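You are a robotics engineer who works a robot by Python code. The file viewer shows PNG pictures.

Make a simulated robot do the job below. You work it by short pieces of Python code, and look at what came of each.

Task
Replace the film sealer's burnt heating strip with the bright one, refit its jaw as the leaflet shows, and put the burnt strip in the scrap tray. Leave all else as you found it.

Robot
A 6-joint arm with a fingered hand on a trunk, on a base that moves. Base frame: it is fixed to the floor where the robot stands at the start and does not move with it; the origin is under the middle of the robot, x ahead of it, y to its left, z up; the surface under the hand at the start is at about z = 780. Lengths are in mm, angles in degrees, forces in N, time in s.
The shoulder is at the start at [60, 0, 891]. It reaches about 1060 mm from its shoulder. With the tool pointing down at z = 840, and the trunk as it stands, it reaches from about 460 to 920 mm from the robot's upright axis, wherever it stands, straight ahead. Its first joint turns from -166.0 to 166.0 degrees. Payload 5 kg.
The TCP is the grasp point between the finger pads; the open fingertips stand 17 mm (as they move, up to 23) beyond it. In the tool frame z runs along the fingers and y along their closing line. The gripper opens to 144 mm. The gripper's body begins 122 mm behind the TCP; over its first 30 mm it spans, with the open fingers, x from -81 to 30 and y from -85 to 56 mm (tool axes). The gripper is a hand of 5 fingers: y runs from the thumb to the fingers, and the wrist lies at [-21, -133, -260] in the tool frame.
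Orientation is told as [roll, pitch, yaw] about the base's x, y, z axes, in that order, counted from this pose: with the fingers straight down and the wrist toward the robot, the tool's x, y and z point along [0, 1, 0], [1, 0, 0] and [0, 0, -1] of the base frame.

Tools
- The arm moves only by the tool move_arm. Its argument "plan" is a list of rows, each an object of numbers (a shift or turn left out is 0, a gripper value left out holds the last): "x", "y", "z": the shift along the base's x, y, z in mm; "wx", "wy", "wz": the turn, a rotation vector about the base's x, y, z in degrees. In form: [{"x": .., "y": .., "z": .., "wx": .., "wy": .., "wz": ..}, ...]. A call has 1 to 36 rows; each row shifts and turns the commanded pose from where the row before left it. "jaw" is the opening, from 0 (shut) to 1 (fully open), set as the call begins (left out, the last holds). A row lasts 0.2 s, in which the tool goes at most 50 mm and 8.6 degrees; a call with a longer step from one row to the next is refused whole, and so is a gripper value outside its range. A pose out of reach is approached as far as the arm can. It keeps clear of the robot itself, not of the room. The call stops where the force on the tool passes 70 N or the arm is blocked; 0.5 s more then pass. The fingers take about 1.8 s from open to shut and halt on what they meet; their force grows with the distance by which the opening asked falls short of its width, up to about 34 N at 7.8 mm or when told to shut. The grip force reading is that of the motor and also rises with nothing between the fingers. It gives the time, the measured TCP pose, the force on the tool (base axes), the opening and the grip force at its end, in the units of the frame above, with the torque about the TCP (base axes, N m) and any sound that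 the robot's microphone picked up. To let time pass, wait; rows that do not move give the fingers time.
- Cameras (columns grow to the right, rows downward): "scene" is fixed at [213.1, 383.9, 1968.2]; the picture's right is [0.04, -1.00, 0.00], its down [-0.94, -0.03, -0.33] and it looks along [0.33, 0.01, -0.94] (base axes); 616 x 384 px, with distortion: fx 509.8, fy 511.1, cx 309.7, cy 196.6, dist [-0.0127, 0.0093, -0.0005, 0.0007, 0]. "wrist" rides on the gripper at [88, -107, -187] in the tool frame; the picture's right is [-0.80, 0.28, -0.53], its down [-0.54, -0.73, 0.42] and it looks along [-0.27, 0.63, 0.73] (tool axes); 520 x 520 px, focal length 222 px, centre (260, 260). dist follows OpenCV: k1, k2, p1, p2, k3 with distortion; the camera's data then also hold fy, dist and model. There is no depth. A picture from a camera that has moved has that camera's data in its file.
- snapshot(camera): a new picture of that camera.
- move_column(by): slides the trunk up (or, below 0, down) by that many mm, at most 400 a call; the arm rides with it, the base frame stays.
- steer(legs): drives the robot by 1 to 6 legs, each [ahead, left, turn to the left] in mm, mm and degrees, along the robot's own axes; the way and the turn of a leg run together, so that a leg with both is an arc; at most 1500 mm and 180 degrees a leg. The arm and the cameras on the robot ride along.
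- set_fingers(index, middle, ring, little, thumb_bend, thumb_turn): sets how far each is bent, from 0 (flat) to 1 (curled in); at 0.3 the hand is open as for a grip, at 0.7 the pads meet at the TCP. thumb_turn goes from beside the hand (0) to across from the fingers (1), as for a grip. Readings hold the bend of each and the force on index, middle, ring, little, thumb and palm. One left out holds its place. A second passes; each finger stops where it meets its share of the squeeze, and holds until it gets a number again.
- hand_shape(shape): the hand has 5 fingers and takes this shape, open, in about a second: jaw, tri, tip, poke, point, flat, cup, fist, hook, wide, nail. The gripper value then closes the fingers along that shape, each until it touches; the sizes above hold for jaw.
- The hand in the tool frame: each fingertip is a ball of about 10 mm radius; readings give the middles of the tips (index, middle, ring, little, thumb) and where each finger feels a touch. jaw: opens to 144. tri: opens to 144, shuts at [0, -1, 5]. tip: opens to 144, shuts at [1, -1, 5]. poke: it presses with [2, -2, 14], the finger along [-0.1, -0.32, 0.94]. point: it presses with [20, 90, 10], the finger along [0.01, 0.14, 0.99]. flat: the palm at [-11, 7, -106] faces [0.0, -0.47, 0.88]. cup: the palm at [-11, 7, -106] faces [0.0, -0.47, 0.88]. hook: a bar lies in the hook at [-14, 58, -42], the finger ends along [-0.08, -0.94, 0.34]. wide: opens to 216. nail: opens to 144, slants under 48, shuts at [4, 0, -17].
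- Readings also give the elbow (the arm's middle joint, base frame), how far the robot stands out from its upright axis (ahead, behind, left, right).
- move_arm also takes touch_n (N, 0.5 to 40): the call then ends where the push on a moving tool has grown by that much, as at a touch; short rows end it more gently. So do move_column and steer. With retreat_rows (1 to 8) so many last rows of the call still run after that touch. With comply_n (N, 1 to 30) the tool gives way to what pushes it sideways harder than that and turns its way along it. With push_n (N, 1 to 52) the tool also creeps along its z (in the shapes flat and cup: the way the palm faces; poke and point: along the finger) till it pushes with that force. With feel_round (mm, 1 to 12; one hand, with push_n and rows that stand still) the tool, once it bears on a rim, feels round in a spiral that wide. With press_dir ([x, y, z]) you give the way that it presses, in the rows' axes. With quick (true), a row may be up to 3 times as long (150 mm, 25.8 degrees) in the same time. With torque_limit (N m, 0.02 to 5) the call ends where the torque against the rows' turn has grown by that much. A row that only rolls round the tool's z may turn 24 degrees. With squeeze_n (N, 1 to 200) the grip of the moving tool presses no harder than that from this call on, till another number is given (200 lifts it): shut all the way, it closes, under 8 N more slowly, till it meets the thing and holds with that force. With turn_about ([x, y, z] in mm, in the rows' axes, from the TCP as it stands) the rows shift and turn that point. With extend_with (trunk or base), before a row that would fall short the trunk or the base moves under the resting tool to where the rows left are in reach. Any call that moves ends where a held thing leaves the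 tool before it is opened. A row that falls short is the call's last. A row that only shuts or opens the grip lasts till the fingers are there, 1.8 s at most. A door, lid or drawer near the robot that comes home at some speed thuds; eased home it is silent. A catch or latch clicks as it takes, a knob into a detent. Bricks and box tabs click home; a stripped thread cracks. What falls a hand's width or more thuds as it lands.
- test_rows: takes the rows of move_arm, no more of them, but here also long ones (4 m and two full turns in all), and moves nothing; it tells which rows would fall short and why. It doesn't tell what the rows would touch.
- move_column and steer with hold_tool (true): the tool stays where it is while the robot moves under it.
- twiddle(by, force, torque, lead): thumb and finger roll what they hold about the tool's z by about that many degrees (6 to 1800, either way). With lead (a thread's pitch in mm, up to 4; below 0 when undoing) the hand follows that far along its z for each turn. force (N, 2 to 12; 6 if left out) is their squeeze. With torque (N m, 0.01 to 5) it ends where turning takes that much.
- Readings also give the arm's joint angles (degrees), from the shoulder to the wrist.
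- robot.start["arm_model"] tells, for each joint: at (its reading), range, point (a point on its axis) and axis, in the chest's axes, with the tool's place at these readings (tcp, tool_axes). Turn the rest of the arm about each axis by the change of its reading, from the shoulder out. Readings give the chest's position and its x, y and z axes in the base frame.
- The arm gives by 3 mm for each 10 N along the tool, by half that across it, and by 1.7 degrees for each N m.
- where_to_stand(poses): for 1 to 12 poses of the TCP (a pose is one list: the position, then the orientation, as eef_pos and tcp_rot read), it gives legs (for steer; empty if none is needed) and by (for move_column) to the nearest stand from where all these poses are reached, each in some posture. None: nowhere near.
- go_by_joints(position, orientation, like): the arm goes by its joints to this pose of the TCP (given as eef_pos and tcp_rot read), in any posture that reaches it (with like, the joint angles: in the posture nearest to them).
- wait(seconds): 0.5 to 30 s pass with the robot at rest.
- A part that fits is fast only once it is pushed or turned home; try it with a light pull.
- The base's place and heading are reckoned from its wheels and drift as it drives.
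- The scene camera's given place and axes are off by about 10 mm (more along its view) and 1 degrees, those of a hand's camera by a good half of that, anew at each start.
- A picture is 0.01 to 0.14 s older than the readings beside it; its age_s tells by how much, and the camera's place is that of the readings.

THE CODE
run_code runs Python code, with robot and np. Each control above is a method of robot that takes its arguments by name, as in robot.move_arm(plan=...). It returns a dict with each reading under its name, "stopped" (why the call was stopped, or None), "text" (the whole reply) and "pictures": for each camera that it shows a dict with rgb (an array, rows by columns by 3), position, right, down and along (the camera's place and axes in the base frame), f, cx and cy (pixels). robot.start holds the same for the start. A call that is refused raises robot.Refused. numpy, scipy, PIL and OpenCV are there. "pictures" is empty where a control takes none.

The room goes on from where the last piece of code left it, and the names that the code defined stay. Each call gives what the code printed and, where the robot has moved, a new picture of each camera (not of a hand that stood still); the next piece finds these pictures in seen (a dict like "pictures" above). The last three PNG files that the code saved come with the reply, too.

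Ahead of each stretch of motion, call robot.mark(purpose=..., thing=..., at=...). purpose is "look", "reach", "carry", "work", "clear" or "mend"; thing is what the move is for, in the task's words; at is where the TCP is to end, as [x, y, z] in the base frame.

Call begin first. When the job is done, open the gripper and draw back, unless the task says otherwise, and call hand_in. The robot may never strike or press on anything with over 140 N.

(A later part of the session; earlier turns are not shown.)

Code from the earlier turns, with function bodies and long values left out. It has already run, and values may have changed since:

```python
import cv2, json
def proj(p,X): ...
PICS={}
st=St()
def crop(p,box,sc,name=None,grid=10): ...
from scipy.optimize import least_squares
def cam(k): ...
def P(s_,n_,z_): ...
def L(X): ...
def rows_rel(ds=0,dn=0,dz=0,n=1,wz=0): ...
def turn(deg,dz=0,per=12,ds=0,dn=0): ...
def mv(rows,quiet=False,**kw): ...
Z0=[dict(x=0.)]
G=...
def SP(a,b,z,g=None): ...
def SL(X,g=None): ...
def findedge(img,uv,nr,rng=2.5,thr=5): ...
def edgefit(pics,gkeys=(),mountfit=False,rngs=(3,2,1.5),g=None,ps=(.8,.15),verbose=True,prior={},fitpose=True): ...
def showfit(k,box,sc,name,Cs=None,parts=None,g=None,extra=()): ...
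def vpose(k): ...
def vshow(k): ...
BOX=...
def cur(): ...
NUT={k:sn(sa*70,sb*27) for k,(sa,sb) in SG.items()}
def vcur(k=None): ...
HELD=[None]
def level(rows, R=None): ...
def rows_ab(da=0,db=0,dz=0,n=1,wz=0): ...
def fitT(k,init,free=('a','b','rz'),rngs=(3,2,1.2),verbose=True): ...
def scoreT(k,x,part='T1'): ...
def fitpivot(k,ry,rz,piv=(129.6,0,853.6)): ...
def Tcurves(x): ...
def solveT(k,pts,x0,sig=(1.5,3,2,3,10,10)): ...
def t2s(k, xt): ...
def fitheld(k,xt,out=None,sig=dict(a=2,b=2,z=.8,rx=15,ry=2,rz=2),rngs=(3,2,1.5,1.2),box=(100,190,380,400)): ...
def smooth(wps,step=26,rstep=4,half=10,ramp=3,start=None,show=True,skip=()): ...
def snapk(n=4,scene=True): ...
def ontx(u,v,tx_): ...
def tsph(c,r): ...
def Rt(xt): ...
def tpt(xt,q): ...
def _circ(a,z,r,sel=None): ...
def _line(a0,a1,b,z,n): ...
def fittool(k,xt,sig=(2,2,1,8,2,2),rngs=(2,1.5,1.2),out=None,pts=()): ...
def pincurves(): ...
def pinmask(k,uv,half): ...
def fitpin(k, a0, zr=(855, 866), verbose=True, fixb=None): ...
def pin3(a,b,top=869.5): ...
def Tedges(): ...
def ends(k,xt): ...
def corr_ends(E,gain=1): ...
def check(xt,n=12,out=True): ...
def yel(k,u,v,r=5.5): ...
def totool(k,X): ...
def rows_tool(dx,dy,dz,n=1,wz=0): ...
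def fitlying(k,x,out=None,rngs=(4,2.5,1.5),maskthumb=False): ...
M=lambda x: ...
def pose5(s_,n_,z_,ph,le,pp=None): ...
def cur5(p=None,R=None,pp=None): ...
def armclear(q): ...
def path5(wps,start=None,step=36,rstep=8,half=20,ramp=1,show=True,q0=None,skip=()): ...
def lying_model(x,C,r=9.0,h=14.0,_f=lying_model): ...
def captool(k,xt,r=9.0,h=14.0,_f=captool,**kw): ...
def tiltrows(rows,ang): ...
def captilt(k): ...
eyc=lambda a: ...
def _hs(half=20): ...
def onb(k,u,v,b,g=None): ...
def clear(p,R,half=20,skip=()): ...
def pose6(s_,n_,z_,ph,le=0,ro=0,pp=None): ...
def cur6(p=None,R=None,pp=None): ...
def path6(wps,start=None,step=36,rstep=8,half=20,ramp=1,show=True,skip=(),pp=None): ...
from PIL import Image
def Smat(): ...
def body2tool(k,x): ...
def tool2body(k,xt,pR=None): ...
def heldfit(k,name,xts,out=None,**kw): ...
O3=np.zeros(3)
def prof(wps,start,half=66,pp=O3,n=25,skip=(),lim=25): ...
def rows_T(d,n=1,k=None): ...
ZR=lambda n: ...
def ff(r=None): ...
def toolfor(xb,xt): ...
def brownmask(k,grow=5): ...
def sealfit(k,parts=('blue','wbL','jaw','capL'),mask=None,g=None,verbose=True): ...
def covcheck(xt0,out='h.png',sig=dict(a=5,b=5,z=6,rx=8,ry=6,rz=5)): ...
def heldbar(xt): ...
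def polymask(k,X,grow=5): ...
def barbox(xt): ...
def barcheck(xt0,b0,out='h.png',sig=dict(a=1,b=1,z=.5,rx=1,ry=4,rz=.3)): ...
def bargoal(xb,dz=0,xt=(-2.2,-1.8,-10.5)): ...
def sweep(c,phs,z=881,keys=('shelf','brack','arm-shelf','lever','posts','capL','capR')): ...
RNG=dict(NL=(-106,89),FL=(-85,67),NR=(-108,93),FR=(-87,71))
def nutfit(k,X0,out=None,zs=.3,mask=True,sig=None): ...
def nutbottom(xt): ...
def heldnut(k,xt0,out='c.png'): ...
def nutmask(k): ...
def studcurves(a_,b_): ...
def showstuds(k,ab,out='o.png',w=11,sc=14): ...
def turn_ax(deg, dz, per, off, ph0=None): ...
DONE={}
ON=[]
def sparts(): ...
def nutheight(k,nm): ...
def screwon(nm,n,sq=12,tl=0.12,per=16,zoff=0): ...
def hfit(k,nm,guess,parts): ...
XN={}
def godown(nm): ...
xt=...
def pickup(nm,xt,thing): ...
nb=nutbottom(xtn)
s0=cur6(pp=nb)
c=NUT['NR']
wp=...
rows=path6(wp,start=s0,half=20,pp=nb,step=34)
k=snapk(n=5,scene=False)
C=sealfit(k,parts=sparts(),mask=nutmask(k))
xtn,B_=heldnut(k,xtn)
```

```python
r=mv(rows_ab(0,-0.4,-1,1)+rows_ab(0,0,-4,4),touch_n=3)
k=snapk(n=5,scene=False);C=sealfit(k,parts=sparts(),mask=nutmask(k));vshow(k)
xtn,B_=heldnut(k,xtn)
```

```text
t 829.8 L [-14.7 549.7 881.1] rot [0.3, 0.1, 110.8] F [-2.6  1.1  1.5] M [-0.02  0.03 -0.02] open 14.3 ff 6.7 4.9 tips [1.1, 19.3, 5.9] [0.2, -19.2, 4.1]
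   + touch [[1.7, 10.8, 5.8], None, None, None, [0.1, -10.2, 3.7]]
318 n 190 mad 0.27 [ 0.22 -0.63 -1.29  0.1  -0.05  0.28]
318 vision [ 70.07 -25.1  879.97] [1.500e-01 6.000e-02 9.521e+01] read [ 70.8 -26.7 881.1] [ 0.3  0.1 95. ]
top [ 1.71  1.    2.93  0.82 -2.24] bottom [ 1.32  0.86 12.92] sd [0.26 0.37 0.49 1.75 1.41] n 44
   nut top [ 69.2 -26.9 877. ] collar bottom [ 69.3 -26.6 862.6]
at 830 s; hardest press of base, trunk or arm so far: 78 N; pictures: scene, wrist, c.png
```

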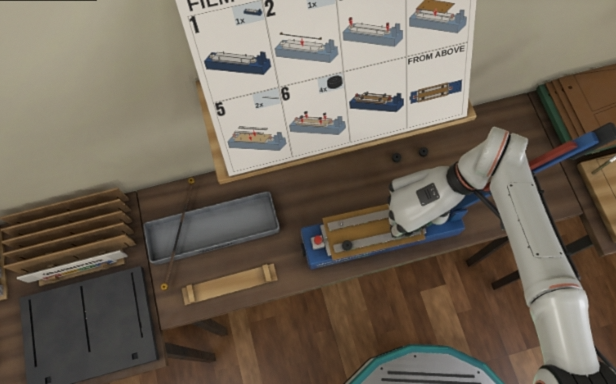

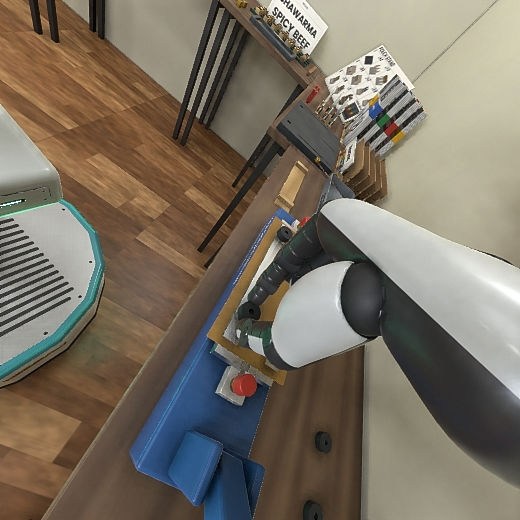

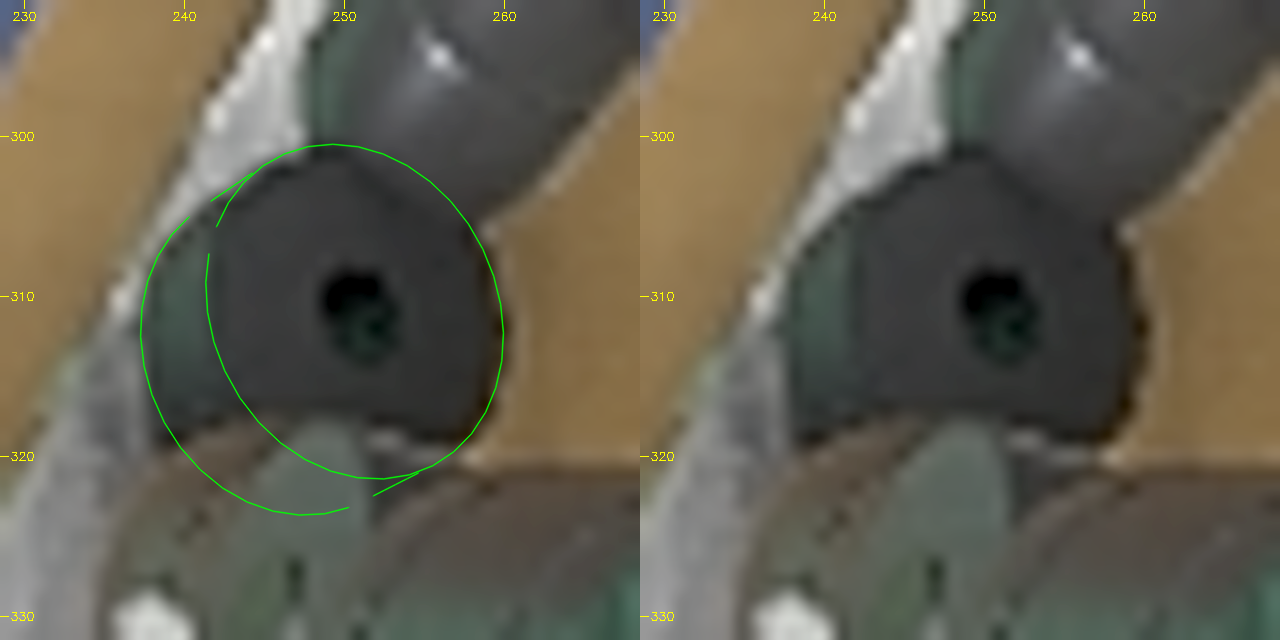

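```python
def firststroke(nm,thing,off,F):
    robot.mark(purpose='work',thing=thing+', screw on',at=list(map(float,P(*NUT[nm],878))))
    lo,hi=RNG[nm];rows=turn_ax(lo-cur()[3],-0.8*(hi-lo)/360,16,off);d=P(F[0]*.3,F[1]*.3,0);rows[0]['x']+=float(d[0]);rows[0]['y']+=float(d[1])
    ph0=cur()[3];r=mv(rows,jaw=0,squeeze_n=10,torque_limit=0.15);DONE[nm]=ph0-cur()[3];return not r['stopped']
def screwon(nm,n):
    lo,hi=RNG[nm];c=NUT[nm]
    for i in range(n):
        r=mv(Z0+turn(hi-cur()[3],0,23),jaw=0.22,quiet=True)
        if r['stopped']: return False
        k=snapk(n=2,scene=False);sealfit(k,parts=sparts(),mask=nutmask(k),verbose=False);h=nutheight(k,nm)
        rs=max(-.3,3.2-DONE[nm]/450);v=vcur()[:3]*.65+cur()[:3]*.35;e=np.r_[c,877.6+rs]-v
        if np.abs(e).max()>1.3:
            r=mv(rows_rel(*(e*.85)),quiet=True)
        else: e=e*0
        late=DONE[nm]+hi-lo>1400;ph0=cur()[3]
        r=mv(Z0+turn(lo-ph0,-0.8*(hi-lo)/360,12 if late else 16),jaw=0,squeeze_n=22 if late else 12,torque_limit=0.22 if late else 0.13,quiet=True);DONE[nm]+=ph0-cur()[3]
        print(i,'t',r['t'],'seen',h,'exp',round(rs,2),'corr',e.round(1),'done',round(DONE[nm]),'ph',round(cur()[3]),'F',L(r['wrist_force']).round(1),'Mz',r['moment'][2],'open',r['opening'],'ff',r['finger forces'][0],r['finger forces'][4],r.get('heard',''))
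        if r['stopped'] or r['opening']<10 or r['moment'][2]>0.2 or r.get('heard'): return False
    return True
if firststroke('NR','second black nut',(1.3,0.8),(-2.6,1.1)): screwon('NR',6)
```

```text
t 833.2 L [-17.9 546.7 879.6] rot [0.5, 0.1, -90.4] F [ 0.6 -1.1  2.4] M [-0.03 -0.01  0.03] open 15.7 ff 10.4 8.4 tips [1.1, 19.3, 5.9] [0.9, -18.4, 4.2]
   + touch [[-0.7, 12.1, 5.5], None, None, None, [1.2, -9.9, 4.2]]
0 t 842.3 seen 3.1 exp 2.75 corr [ 2.1 -0.2  1.9] done 402 ph -108 F [3.6 1.  2.7] Mz -0.01 open 16.7 ff 11.0 9.0 
1 t 851.4 seen 2.53 exp 2.31 corr [-0. -0. -0.] done 604 ph -108 F [-1.1  1.1  0.2] Mz 0.02 open 16.3 ff 10.4 10.8 
2 t 860.6 seen 2.26 exp 1.86 corr [ 1.3 -0.4 -1.6] done 805 ph -108 F [0.5 2.8 2.9] Mz 0.01 open 15.0 ff 11.4 11.7 
3 t 869.7 seen 1.64 exp 1.41 corr [-0.  0.  0.] done 1007 ph -109 F [ 0.6 -0.1  2.4] Mz 0.04 open 17.3 ff 9.7 9.1 
4 t 878.5 seen 1.41 exp 0.96 corr [-0. -0. -0.] done 1209 ph -108 F [-0.9  2.1  0.9] Mz 0.04 open 15.5 ff 10.1 11.3 
5 t 888.5 seen 0.84 exp 0.51 corr [ 0.7  0.3 -1.6] done 1410 ph -108 F [-4.9  0.6 -0.5] Mz -0.01 open 14.9 ff 17.5 22.8
at 889 s; hardest press of base, trunk or arm so far: 78 N; pictures: scene, wrist
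```

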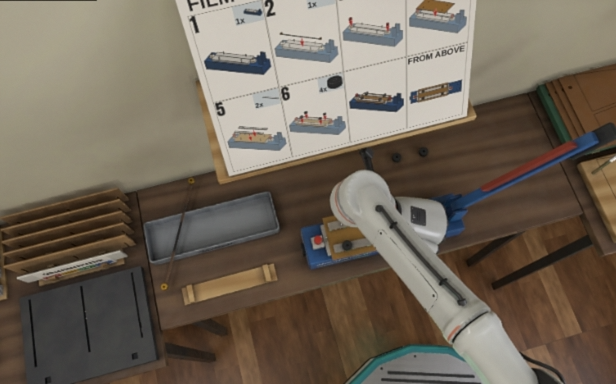

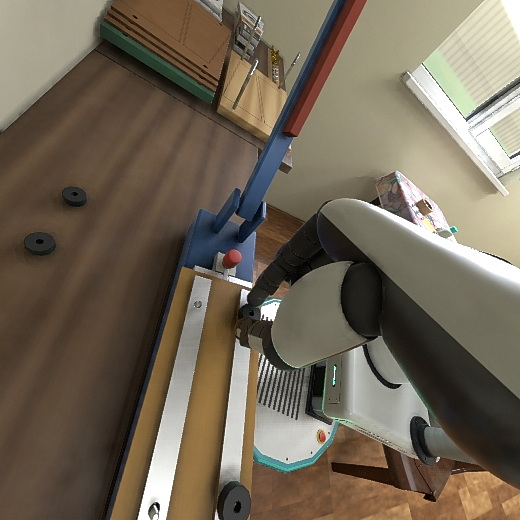

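```python
screwon('NR',2)
```

```text
0 t 898.6 seen 0.26 exp 0.07 corr [-0. -0.  0.] done 1612 ph -108 F [ 4.3  3.7 13.2] Mz 0.18 open 12.3 ff 32.7 16.4 
t 908.4 L [-14.6 551.6 885.2] rot [1.5, -0.2, -55.7] F [ 1.5  1.3 -1.2] M [0.01 0.04 0.2 ] open 13.9 ff 24.3 14.2 tips [2.0, 10.2, 2.8] [-7.4, -9.9, 1.0]
   STOP stopped in row 16: the torque grew by the amount asked; the commanded pose is now the measured one
   + touch [[-2.9, 8.4, 14.7], None, None, None, [-3.7, -12.8, 14.1]]
1 t 908.4 seen 0.29 exp -0.3 corr [-0.  0. -0.] done 1778 ph -73 F [ 1.5  1.3 -1.2] Mz 0.2 open 13.9 ff 24.3 14.2
at 908 s; hardest press of base, trunk or arm so far: 78 N; pictures: scene, wrist
```

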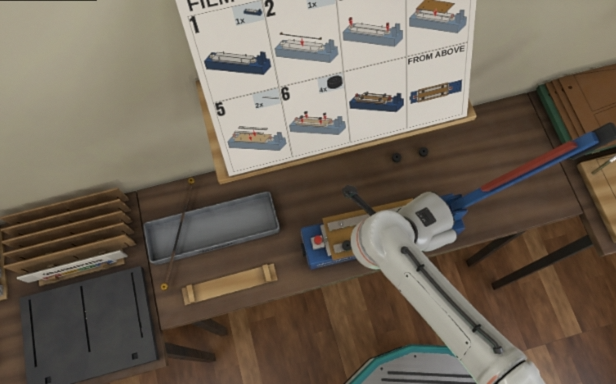

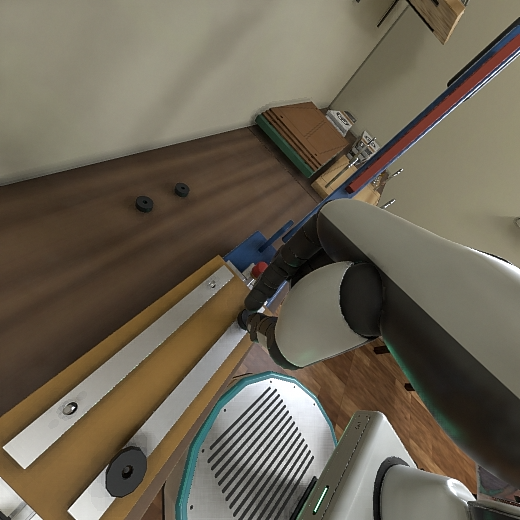

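```python
robot.mark(purpose='mend',thing='second black nut, fresh grip after the fingertips slipped',at=list(map(float,P(*NUT['NR'],877.5))))
r=mv(Z0,jaw=0.22)
k=snapk(n=6,scene=True);C=sealfit(k,parts=sparts(),mask=nutmask(k));vshow(k);print('height',hfit(k,'NR',0,sparts()))
g=dict(G);edgefit({'S'+k:['blue','wbL','capL']},gkeys=['cs','cn','rot'],g=g,fitpose=False)
Image.fromarray(np.hstack([crop(PICS[k],(222,290,272,340),12),crop(PICS[k],(95,440,155,500),10)])).save('w.png')
```

```text
t 910.5 L [-14.1 551.5 885.4] rot [1.3, -0.2, -55.7] F [ 0.   0.2 -0.3] M [ 0.01 -0.01  0.01] open 31.7 ff 0.0 0.0 tips [-0.7, 26.7, 6.0] [0.1, -28.7, 3.6]
327 n 248 mad 0.41 [0.65 0.26 0.26 0.21 0.22 0.06]
327 vision [ 71.3  -23.16 886.32] [ 1.270e+00 -1.000e-02 -7.162e+01] read [ 71.4 -24.8 885.4] [  1.3  -0.2 -71.5]
height -0.01
{'cs': (np.float64(-85.72), np.float64(0.31)), 'cn': (np.float64(575.39), np.float64(0.25)), 'rot': (np.float64(-1.55), np.float64(0.13))}
S327 n 128 mad 0.37 [0. 0. 0. 0. 0. 0.]
at 910 s; hardest press of base, trunk or arm so far: 78 N; pictures: scene, wrist, w.png
```

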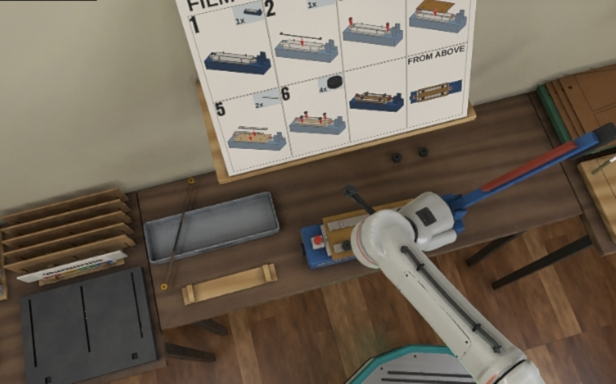

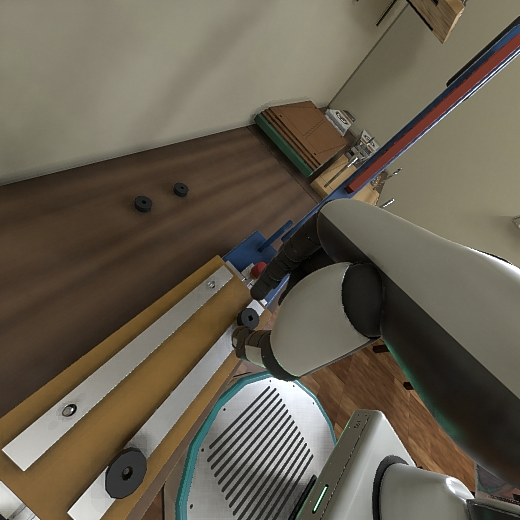

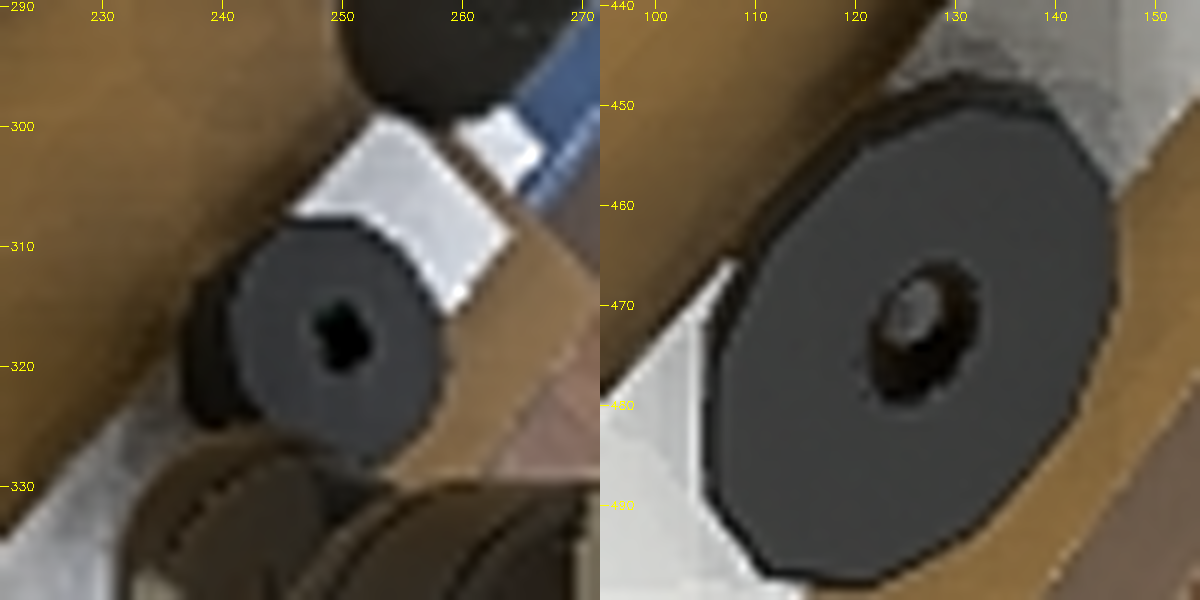

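```python
AB={'NL':(-70,-27),'FL':(-70,27),'NR':(70,-27),'FR':(70,27)}
def polyphase(k,nm,z=874.8,N_=144):
    pc=cam(k);img=cv2.GaussianBlur(np.sqrt(PICS[k]['rgb'].astype(np.float32))*16,(0,0),.4);a_,b_=AB[nm]
    t=np.arange(N_)*2*np.pi/N_;x=np.array([a_,b_,11.0]);Cl=SL(pc['position']);a0=np.arctan2(Cl[1]-b_,Cl[0]-a_)
    far=np.cos(t-a0)<0.1
    zz=np.where(far,z,z-10)
    for rng in(2,1.2):
        X=SP(x[0]+x[2]*np.cos(t),x[1]+x[2]*np.sin(t),zz);X2=SP(x[0]+(x[2]+.1)*np.cos(t),x[1]+(x[2]+.1)*np.sin(t),zz)
        uv=proj(pc,X);tt=proj(pc,SP(x[0]+x[2]*np.cos(t+.01),x[1]+x[2]*np.sin(t+.01),zz))-uv;tt/=np.linalg.norm(tt,axis=1)[:,None];nr=np.c_[-tt[:,1],tt[:,0]]
        e,ok=findedge(img,uv,nr,rng);sc=((proj(pc,X2)-uv)*nr).sum(1)/.1;dr=((e-uv)*nr).sum(1)/sc
        ok&=np.abs(np.cos(t-a0)-.1)>.15
        D=X-pc['position'];D/=np.linalg.norm(D,axis=1)[:,None];p,R=vpose(k)
        for tip,offs in((4,((0,0,0),(0,-10,-6),(0,-10,-25),(0,-12,-45))),(0,((0,0,0),))):
            for off in offs:
                w=p+R@(PICS[k]['tips'][tip]+off)-pc['position'];ok&=np.linalg.norm(w-(D@w)[:,None]*D,axis=1)>12.5
        A=np.c_[far*1.,far*np.cos(t),far*np.sin(t),~far*1.,~far*np.cos(t),~far*np.sin(t),np.cos(12*t),np.sin(12*t)]
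        o=least_squares(lambda c:np.r_[(A@c-dr)[ok],c[:6]*.05],np.zeros(8),loss='soft_l1',f_scale=.12);c=o.x
    print(k,nm,'n',ok.sum(),'amp',np.hypot(c[6],c[7]).round(3),'phase',(np.degrees(np.arctan2(c[7],c[6]))/12%30).round(1),'res',np.median(np.abs(o.fun)).round(3))
for k_ in('304','305','306','307','308','310','312','327'): 
    try: polyphase(k_,'NL',874.8+(0 if int(k_)>307 else (307-int(k_))*.43))
    except Exception as e: print(k_,e)
for k_ in('324','325','326','327'): polyphase(k_,'NR',875.)
g=dict(G);edgefit({'S293':['blue','wbL','capL']},gkeys=['cs','cn','rot'],g=g,fitpose=False)
```

```text
304 NL n 99 amp 0.164 phase 29.8 res 0.066
305 NL n 112 amp 0.116 phase 28.8 res 0.081
306 NL n 116 amp 0.101 phase 21.1 res 0.075
307 NL n 112 amp 0.06 phase 18.8 res 0.064
308 NL n 105 amp 0.097 phase 5.6 res 0.047
310 NL n 107 amp 0.118 phase 9.4 res 0.065
312 NL n 108 amp 0.092 phase 9.3 res 0.056
327 NL n 130 amp 0.117 phase 9.9 res 0.074
324 NR n 115 amp 0.143 phase 23.5 res 0.093
325 NR n 108 amp 0.06 phase 9.0 res 0.083
326 NR n 115 amp 0.083 phase 19.9 res 0.078
327 NR n 104 amp 0.096 phase 1.1 res 0.069
{'cs': (np.float64(-85.65), np.float64(0.3)), 'cn': (np.float64(573.98), np.float64(0.21)), 'rot': (np.float64(-2.14), np.float64(0.13))}
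S293 n 131 mad 0.27 [0. 0. 0. 0. 0. 0.]
at 910 s; hardest press of base, trunk or arm so far: 78 N; pictures: none, as the robot has not moved
```

```python
def tighten(nm,frm=26,by=40,sq=26,tl=0.26):
    k=st.k;c=NUT[nm];v=vcur(k);z1=max(v[2],879.5) if v[2]>879.5 else v[2]
    rows=turn(frm-cur()[3],z1-v[2] if v[2]<=879.5 else 879.5-v[2],23,ds=c[0]-v[0],dn=c[1]-v[1]) if abs(frm-cur()[3])>1 else []
    zc=min(v[2],879.5)
    rows+=level(rows_rel(0,0,875.6-zc,1))
    r=mv(rows,jaw=0.22,quiet=True)
    k=snapk(n=6,scene=False);sealfit(k,parts=sparts(),mask=nutmask(k),verbose=False);vshow(k);polyphase(k,nm)
    e=np.r_[c,875.6]-(vcur()[:3]*.65+cur()[:3]*.35)
    if np.abs(e).max()>1.2: r=mv(rows_rel(*(e*.85)),quiet=True);print('corr',e.round(1))
    ph0=cur()[3];r=mv(Z0+turn(-by,0,5),jaw=0,squeeze_n=sq,torque_limit=tl);print('turned',round(ph0-cur()[3],1))
    r=mv(Z0,jaw=0.22,quiet=True)
    k=snapk(n=6,scene=False);sealfit(k,parts=sparts(),mask=nutmask(k),verbose=False);polyphase(k,nm);print('height',hfit(k,nm,0,sparts()))
robot.mark(purpose='work',thing='second black nut, tighten',at=list(map(float,P(*NUT['NR'],875.6))))
tighten('NR')
```

```text
328 vision [ 71.13 -28.92 875.43] [ 1.99  1.11 28.03] read [ 71.2 -28.8 873.9] [ 1.9  1.1 27.9]
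328 NR n 102 amp 0.074 phase 5.3 res 0.076
corr [-1.1  1.9  0.7]
t 915.8 L [-15.7 551.1 875.3] rot [2.0, 0.8, 3.6] F [-4.3 -0.3  0. ] M [0.   0.01 0.17] open 16.7 ff 24.5 25.4 tips [0.3, 14.8, 4.9] [-3.4, -20.4, 4.1]
   + touch [[0.1, 8.9, 5.2], None, None, None, [-3.7, -12.1, 3.9]]
turned 40.1
329 NR n 109 amp 0.071 phase 2.6 res 0.045
height 0.68
at 917 s; hardest press of base, trunk or arm so far: 78 N; pictures: scene, wrist
```

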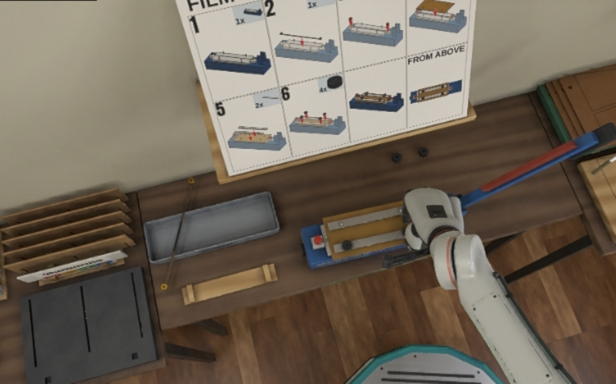

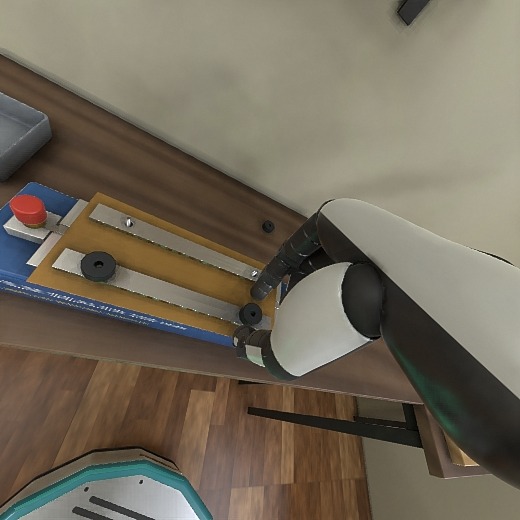

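```python
k=st.k;s0=cur6(*vpose(k),pp=O3);print(s0.round(1))
r=mv(path6([(NUT['NR'][0],NUT['NR'][1],875.8,-6,0,0)],start=s0,pp=O3,half=26,show=False))
k=snapk(n=12,scene=False);sealfit(k,parts=sparts(),mask=nutmask(k),verbose=False);vshow(k);polyphase(k,'NR')
ph0=cur()[3];r=mv(Z0+turn(-23,0,4),jaw=0,squeeze_n=32,torque_limit=0.35);print('turned',round(ph0-cur()[3],1))
k=snapk(n=12,scene=False);sealfit(k,parts=sparts(),mask=nutmask(k),verbose=False);vshow(k);polyphase(k,'NR')
```

```text
[-14.9 550.7 876.3 -14.   -1.8  -1. ]
t 918.3 L [-16.1 549.2 874.3] rot [-0.1, 0.0, 11.7] F [-0.7  0.7  0. ] M [-0.02  0.02  0.02] open 34.5 ff 0.0 0.1 tips [0.9, 25.6, 4.9] [0.3, -26.5, 3.9]
330 vision [ 69.78 -26.71 876.03] [-0.04  0.01 -3.94] read [ 69.4 -27.2 874.3] [-0.1  0.  -4.1]
330 NR n 97 amp 0.1 phase 3.4 res 0.071
t 921.2 L [-16.2 549.2 875.7] rot [0.2, 0.0, -11.3] F [-0.9  2.5 -0.1] M [ 0.09 -0.01  0.16] open 17.3 ff 31.0 28.9 tips [3.7, 15.8, 5.1] [-4.8, -18.7, 3.8]
   + touch [[1.8, 9.6, 4.3], None, None, None, [-0.9, -11.1, 3.2]]
turned 23.0
331 vision [ 68.59 -26.82 875.48] [  0.27   0.05 -26.93] read [ 69.3 -27.2 875.7] [  0.2   0.  -27.1]
331 NR n 74 amp 0.104 phase 3.3 res 0.071
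at 921 s; hardest press of base, trunk or arm so far: 78 N; pictures: scene, wrist
```

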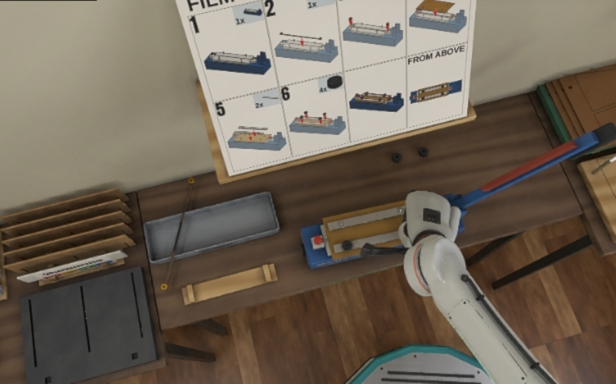

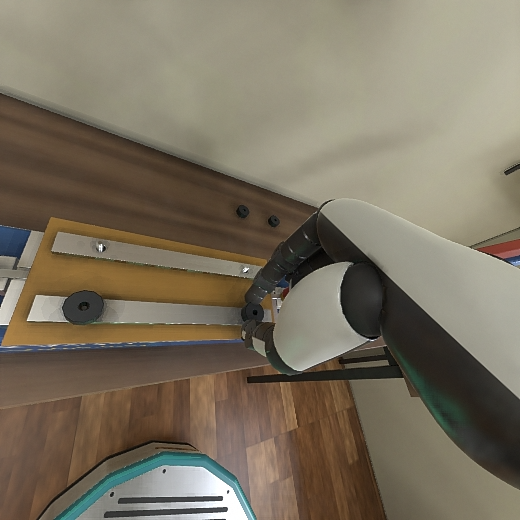

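```python
robot.mark(purpose='clear',thing='second black nut',at=list(map(float,P(*NUT['NR'],898))))
r=mv(Z0,jaw=0.22);HELD[0]=None;ON.append('NR')
BOX['nNR']=(NUT['NR'][0]-11,NUT['NR'][0]+11,NUT['NR'][1]-11,NUT['NR'][1]+11,860,875.1)
k=snapk(n=6,scene=False);sealfit(k,parts=sparts(),verbose=False);vshow(k);polyphase(k,'NR')
for nm in('FR','FL'):
    _,XN[nm]=nutfit(k,XN[nm],mask=False)
s0=cur6(*vpose(k),pp=O3);ln=L(XN['FR']);BOX.pop('pFR',None)
wp=[(s0[0],s0[1]+1,898,-29,0,0),(15,610,903,-29,0,0),(62,685,880,-30,0,0),(98,732,838,-30,0,0),(ln[0],ln[1],817,-30,0,0)]
prof(wp,s0,half=26,n=16)
```

```text
t 922.7 L [-16.1 548.6 876. ] rot [0.0, 0.2, -11.5] F [-0.6  1.  -0.4] M [-0.   -0.01 -0.03] open 33.3 ff 0.1 0.1 tips [1.5, 25.6, 6.4] [-1.4, -27.2, 4.1]
332 vision [ 68.71 -27.42 875.7 ] [  0.04   0.15 -27.13] read [ 69.5 -27.7 876. ] [  0.    0.2 -27.3]
332 NR n 107 amp 0.139 phase 2.1 res 0.061
top [-1.3450e+01  2.4374e+02  8.0510e+01 -1.5000e-01 -4.0000e-02] bottom [-13.45 243.77  90.51] sd [0.28 0.51 0.3  0.01 0.01] n 63
   nut top [112.4 755.8 794.5] sealer [191.7 183.2 794.5]
top [ 5.0210e+01  2.1166e+02  8.0630e+01 -1.5000e-01 -4.0000e-02] bottom [ 50.2  211.69  90.63] sd [0.22 0.46 0.3  0.01 0.01] n 63
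   nut top [ 41.2 758.4 794.6] sealer [120.4 183.7 794.6]
[-17, 549, 876, -29, 0, 0] {'base': 18, 'jaw': 3, 'studs': -4, 'sheet': 3, 'barF': 12, 'barN': 1, 'nNR': 0} 121
[-17, 550, 897, -29, 0, 0] {'jaw': 24, 'studs': 13, 'sheet': 24, 'barN': 21, 'nNR': 9} 119
[-14, 557, 900, -29, 0, 0] {'studs': 17, 'barN': 23, 'nNR': 9} 117
[-4, 575, 902, -29, 0, 0] {'studs': 17, 'barF': 24, 'barN': 25, 'nNR': 10} 115
[8, 597, 903, -29, 0, 0] {'studs': 19, 'nNR': 15} 111
[18, 615, 903, -29, 0, 0] {'studs': 22} 109
[28, 632, 900, -29, 0, 0] {'barF': 23} 106
[38, 648, 896, -29, 0, 0] {'jaw': 24, 'sheet': 23, 'barF': 21} 104
[48, 664, 890, -30, 0, 0] {'sheet': 20} 101
[58, 679, 883, -30, 0, 0] {} 99
[68, 693, 875, -30, 0, 0] {} 97
[77, 705, 865, -30, 0, 0] {'arm-shelf': 23} 96
[87, 717, 853, -30, 0, 0] {'shelf': 25, 'arm-shelf': 21} 94
[96, 730, 840, -30, 0, 0] {'arm-shelf': 23} 93
[105, 742, 829, -30, 0, 0] {} 91
[112, 756, 817, -30, 0, 0] {'table': 20} 88
at 923 s; hardest press of base, trunk or arm so far: 78 N; pictures: scene, wrist
```

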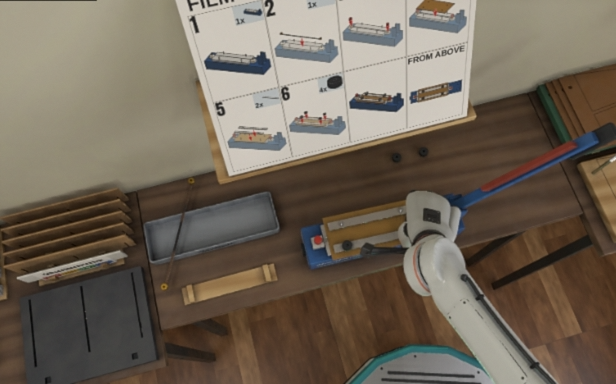

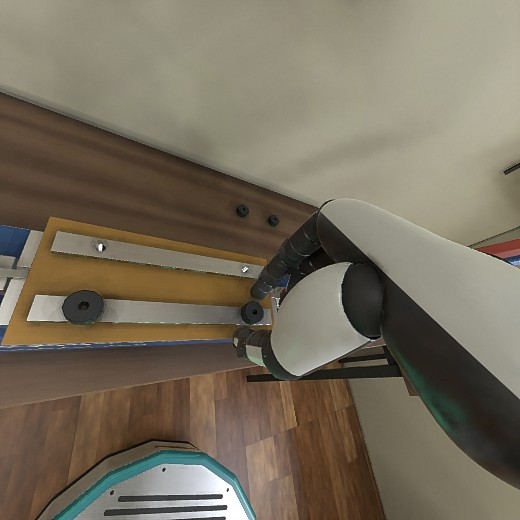

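```python
XN['FR']=P(111.8,754.5,794.5);wp[-1]=(111.8,754.5,817,-30,0,0)
robot.mark(purpose='reach',thing='third black nut',at=list(map(float,P(111.8,754.5,798))))
rows=path6(wp,start=s0,half=26,pp=O3,step=38,skip=('studs','barN','nNR'))
r=mv(rows)
if not r['stopped']: xt=godown('FR')
```

```text
9 rows; clearance {'shelf': 25, 'wall': 27, 'base': 18, 'jaw': 3, 'table': 20, 'capR': 26, 'sheet': 3, 'barF': 12, 'arm-shelf': 21} q [-13.  24.   0.  89. -37.  42.  31.]
t 925.2 L [113.1 754.8 813.3] rot [-0.1, -0.1, -12.2] F [-1.   0.3 -0.4] M [ 0.01  0.02 -0.01] open 33.2 ff 0.0 0.0 tips [1.5, 25.6, 6.4] [-0.1, -27.5, 5.1]
top [ 1.01 -2.02 19.51  0.09 -0.06] bottom [ 1.   -2.03 29.51] sd [0.19 0.24 0.3  0.01 0.01] n 47
   nut top [110.  753.4 794.5] sealer [189.3 180.8 794.5]
t 926.7 L [112.6 752.3 797.2] rot [-0.1, -0.2, -12.2] F [0.5 0.3 0.1] M [ 0.01 -0.    0.  ] open 33.2 ff 0.1 0.0 tips [1.5, 25.6, 6.4] [-0.1, -27.5, 5.1]
top [ 0.01  0.02  3.41 -0.   -0.  ] bottom [1.000e-02 2.000e-02 1.341e+01] sd [0.2  0.22 0.3  0.01 0.01] n 63
at 927 s; hardest press of base, trunk or arm so far: 78 N; pictures: scene, wrist, c.png
```

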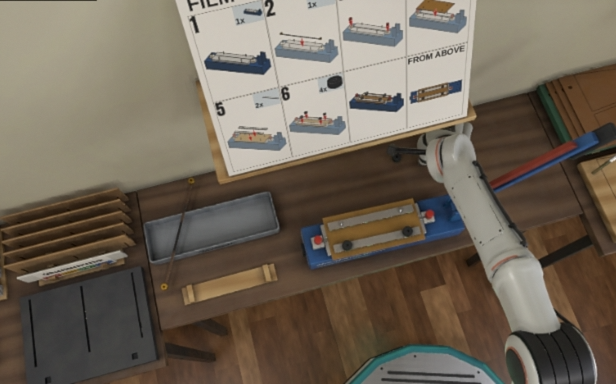

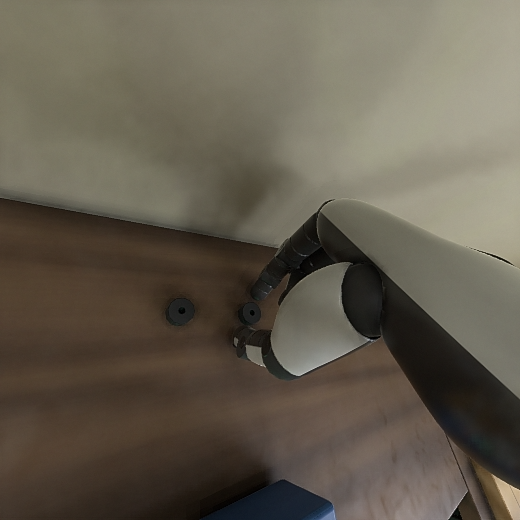

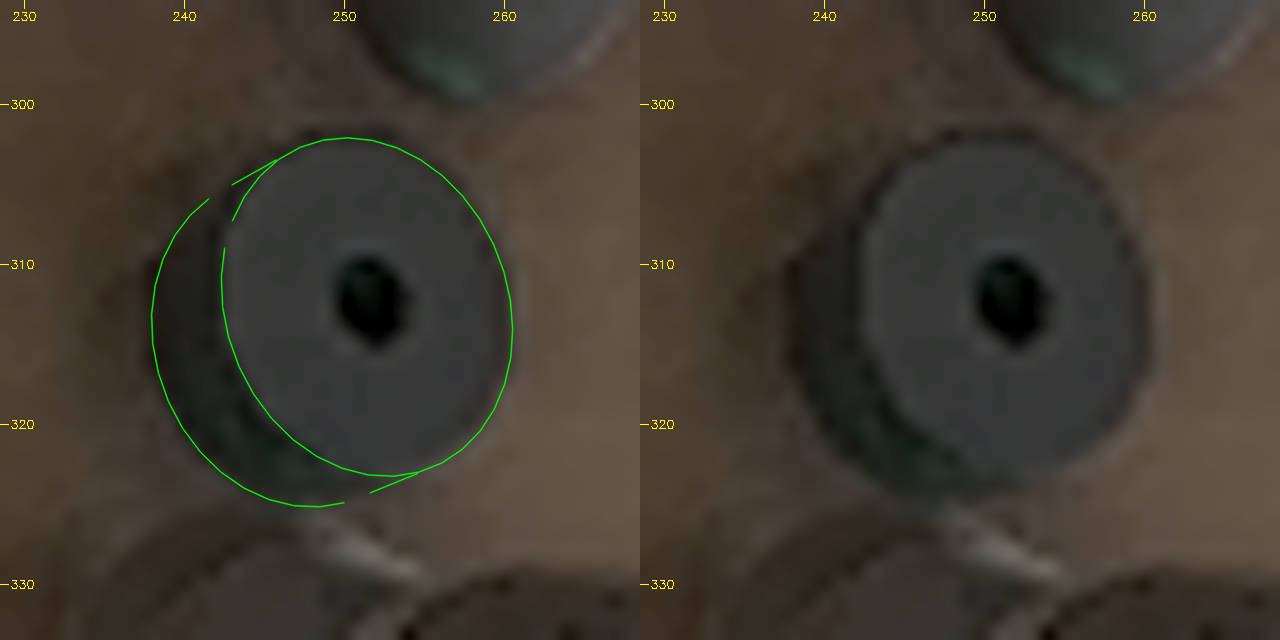

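```python
r=mv(rows_T((-0.5,0.2,1.2),1)+rows_T((0,0,1.6),2),touch_n=2.5)
k=snapk(n=5,scene=False);xt,bt=captool(k,[0.8,-0.4,3.4,0,0],11.0,10.0,sig=(3,3,.3,.01,.01))
xtn=pickup('FR',xt,'third black nut')
nb=nutbottom(xtn);s0=cur6(pp=nb);c=NUT['FR']
wp=[(s0[0]-12,s0[1]-16,814,-26,0,0),(68,700,852,-12,0,0),(28,660,880,14,0,0),(-6,616,884,52,0,0),(c[0],c[1],872,RNG['FR'][1],0,0)]
prof(wp,s0,half=20,pp=nb,n=14)
rows=path6(wp,start=s0,half=20,pp=nb,step=34)
```

```text
t 927.8 L [112.3 752.3 797.2] rot [0.0, -0.3, -12.1] F [0.2 0.9 1.3] M [ 0.02 -0.05  0.02] open 32.2 ff 0.8 0.0 tips [0.7, 26.0, 6.4] [-0.1, -27.5, 5.1]
   STOP stopped in row 3: the force on the tool changed by as much as was asked; the commanded pose now lies on the row's line, as far along as the tool got
   + touch [[4.0, 28.1, 18.3], None, None, None, None]
top [-0.11  0.21  3.4  -0.    0.  ] bottom [-0.11  0.21 13.4 ] sd [0.19 0.21 0.3  0.01 0.01] n 63
t 929.5 L [112.1 752.1 798.2] rot [0.0, -0.2, -12.1] F [-0.2 -0.1  1.4] M [-0.03 -0.01 -0.04] open 19.4 ff 6.6 5.6 tips [1.3, 17.6, 5.1] [-0.2, -20.5, 3.4]
   + touch [[2.2, 11.7, 7.7], None, None, None, [0.2, -13.4, 4.0]]
t 931.1 L [111.5 752.1 805.8] rot [0.0, -0.2, -12.1] F [0.7 0.6 0. ] M [ 0.02 -0.01 -0.03] open 17.3 ff 4.9 5.0 tips [1.5, 16.7, 6.0] [-0.2, -20.5, 3.4]
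   + touch [[0.8, 10.2, 5.8], None, None, None, [0.3, -12.7, 3.6]]
top [ 1.18 -0.67  3.15  2.12  0.05] bottom [ 1.19 -1.04 13.15] sd [0.29 0.38 0.49 2.14 1.81] n 44
[110, 752, 788, -30, 0, 0] {'table': 6} 91
[97, 734, 816, -25, 0, 0] {} 93
[79, 712, 841, -18, 0, 0] {} 96
[63, 695, 856, -9, 0, 0] {} 98
[49, 681, 868, -1, 0, 0] {} 100
[37, 670, 876, 7, 0, 0] {} 100
[27, 659, 880, 15, 0, 0] {} 100
[18, 648, 882, 23, 0, 0] {} 100
[10, 638, 883, 31, 0, 0] {'barF': 24} 100
[3, 629, 884, 39, 0, 0] {'studs': 23, 'barF': 23} 99
[-3, 620, 884, 47, 0, 0] {'studs': 17, 'barF': 22} 97
[-8, 614, 884, 55, 0, 0] {'studs': 14, 'barF': 21} 95
[-11, 608, 879, 63, 0, 0] {'jaw': 22, 'studs': 9, 'sheet': 21, 'barF': 16, 'arm-shelf': 23} 93
[-14, 603, 872, 71, 0, 0] {'shelf': 22, 'jaw': 15, 'studs': 2, 'capR': 24, 'sheet': 14, 'barF': 9, 'arm-shelf': 16} 91
15 rows; clearance {'shelf': 22, 'base': 30, 'jaw': 15, 'studs': 2, 'table': 6, 'capR': 24, 'sheet': 14, 'barF': 9, 'nNR': 28, 'arm-shelf': 16} q [  -7.   15.    0.   91.   13.   86. -118.]
at 931 s; hardest press of base, trunk or arm so far: 78 N; pictures: scene, wrist, c.png
```

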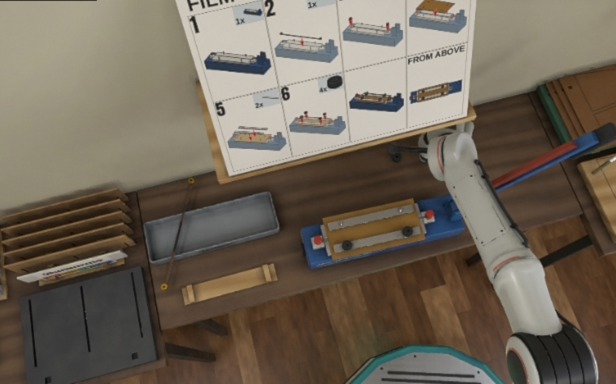

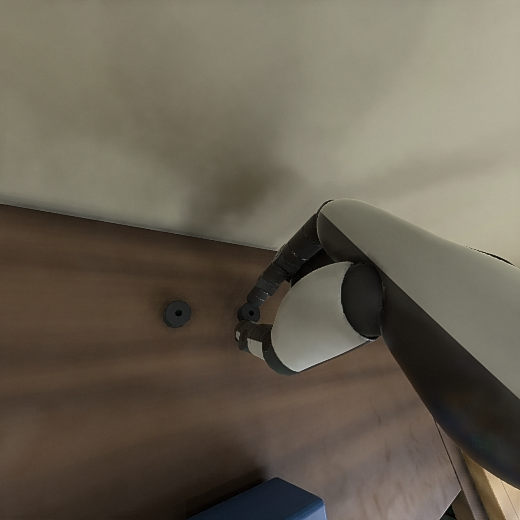

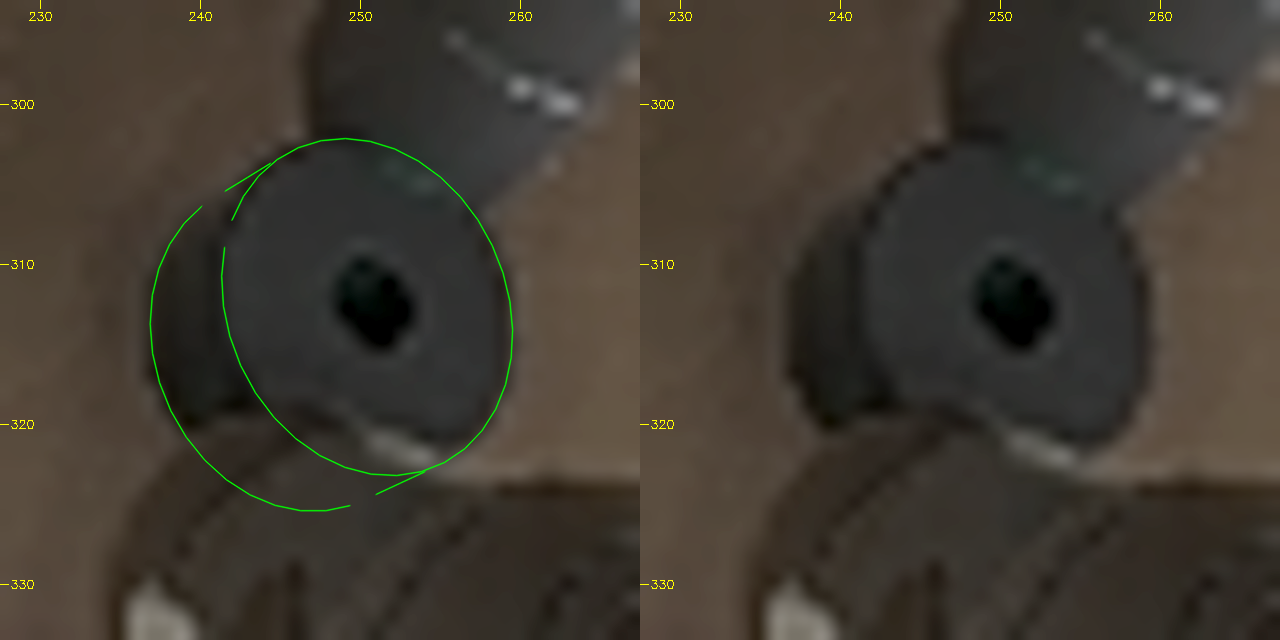

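```python
r=mv(rows)
k=snapk(n=5,scene=False);C=sealfit(k,parts=sparts(),mask=nutmask(k));vshow(k);showfit(k,(130,200,400,520),3,'f.png',C)
xtn,B_=heldnut(k,xtn)
showstuds(k,[(70,27),(-70,27)])
```

```text
t 934.5 L [-14.  604.8 888.4] rot [-0.1, 0.1, 88.4] F [-0.1  0.8 -0.6] M [ 0.02 -0.01  0.03] open 17.3 ff 4.7 4.9 tips [1.5, 16.7, 6.0] [-0.2, -20.5, 3.4]
   + touch [[1.3, 9.3, 6.4], None, None, None, [0.3, -11.3, 4.0]]
337 n 391 mad 0.25 [ 0.47 -0.78 -0.38  0.08 -0.06  0.02]
337 vision [ 69.63  30.23 888.95] [-0.2   0.   72.73] read [ 69.9  28.5 888.4] [-0.1  0.1 72.6]
top [ 1.64 -0.81  3.03  1.31 -1.42] bottom [ 1.4  -1.04 13.02] sd [0.27 0.37 0.49 1.8  1.56] n 41
   nut top [ 69.9  28.4 885.9] collar bottom [ 70.1  28.6 871.4]
at 934 s; hardest press of base, trunk or arm so far: 78 N; pictures: scene, wrist, f.png, c.png, o.png
```

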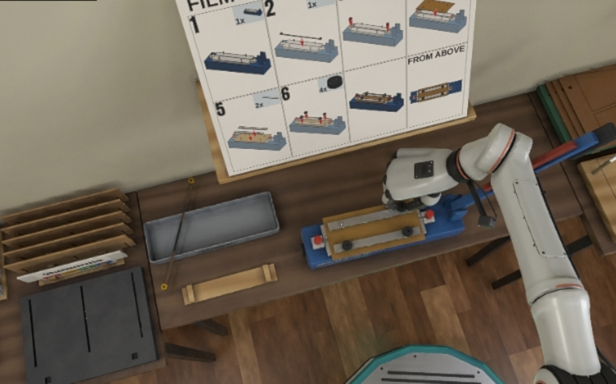

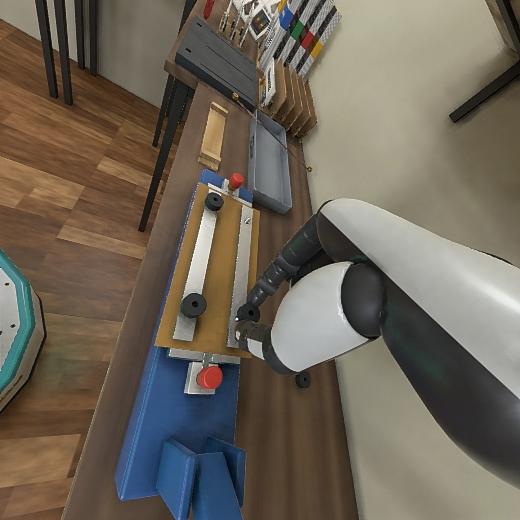

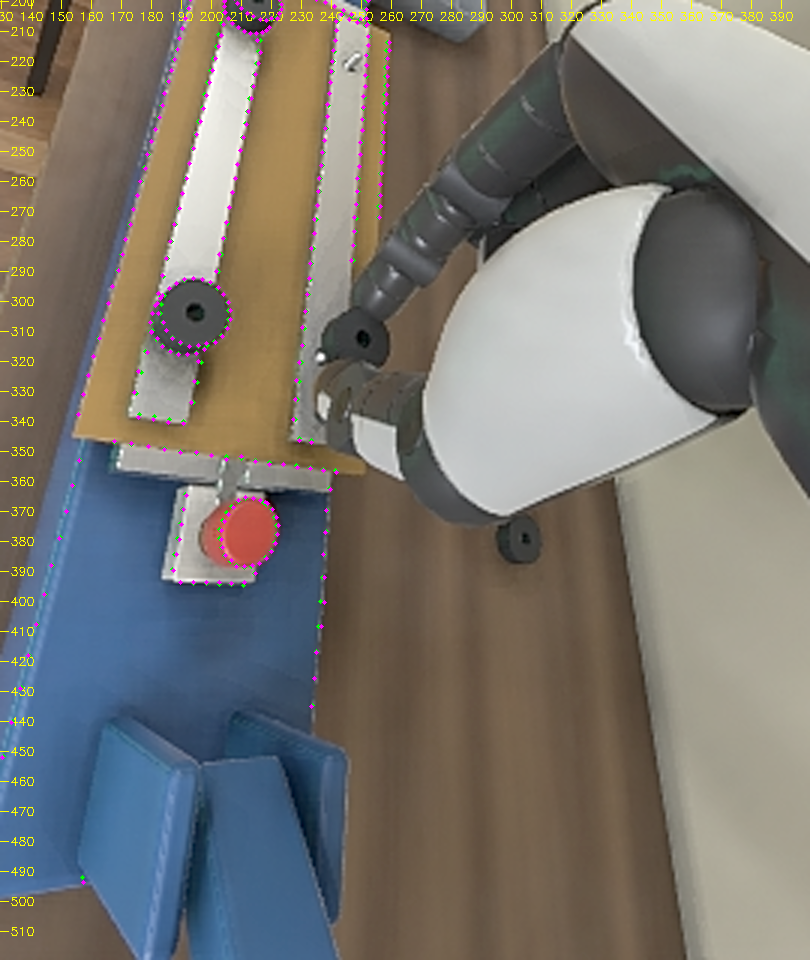

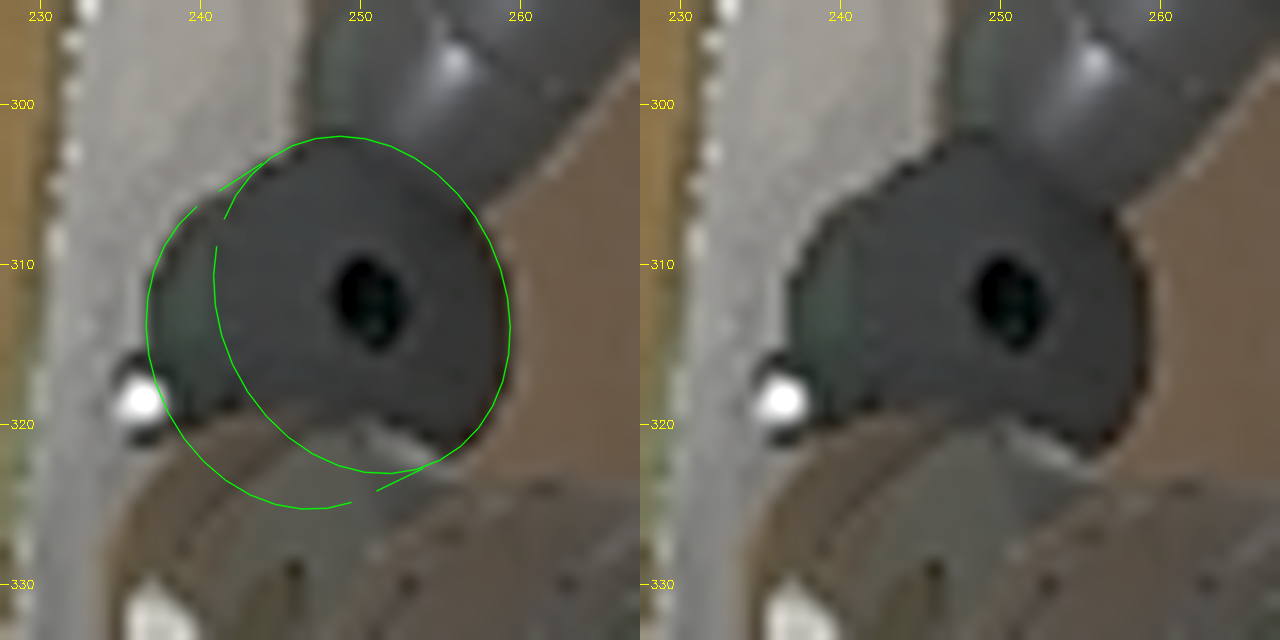

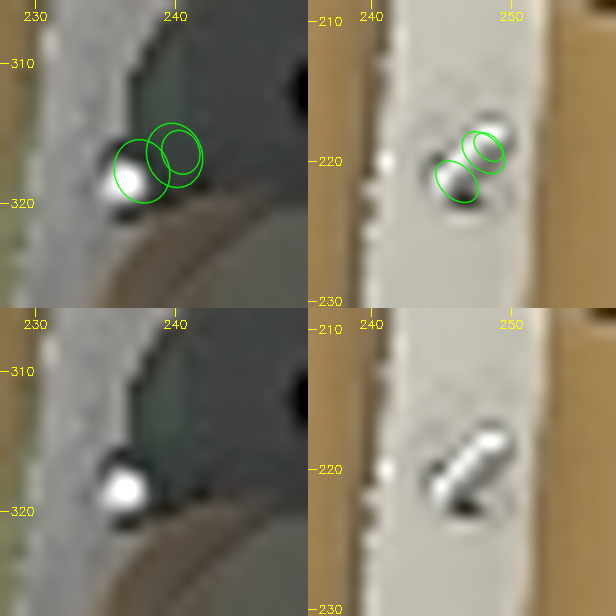

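```python
r=mv(rows_ab(-0.2,-1.6,-1.5,1)+rows_ab(0,0,-7.5,6),touch_n=3.5)
k=snapk(n=5,scene=False);C=sealfit(k,parts=sparts(),mask=nutmask(k));vshow(k)
xtn,B_=heldnut(k,xtn)
```

```text
t 936.4 L [-14.8 601.8 886.5] rot [0.1, 0.0, 88.3] F [ 0.5 -0.5  1.8] M [ 0.02 -0.03  0.01] open 17.9 ff 5.2 5.3 tips [1.5, 16.7, 6.0] [-0.2, -20.5, 3.4]
   STOP stopped in row 7: the force on the tool changed by as much as was asked; the commanded pose now lies on the row's line, as far along as the tool got
   + touch [[0.9, 9.0, 5.9], None, None, None, [-0.3, -12.0, 4.3]]
338 n 381 mad 0.25 [ 0.89  0.22 -0.11  0.15  0.04  0.04]
338 vision [ 70.46  28.05 885.15] [ 6.000e-02 -5.000e-02  7.253e+01] read [ 69.1  25.5 886.5] [ 0.1  0.  72.5]
top [ 1.51 -0.66  2.91  1.64 -1.64] bottom [ 1.23 -0.94 12.91] sd [0.27 0.37 0.49 1.7  1.54] n 43
   nut top [ 70.6  26.4 882.2] collar bottom [ 70.9  26.5 867.7]
at 936 s; hardest press of base, trunk or arm so far: 78 N; pictures: scene, wrist, c.png
```

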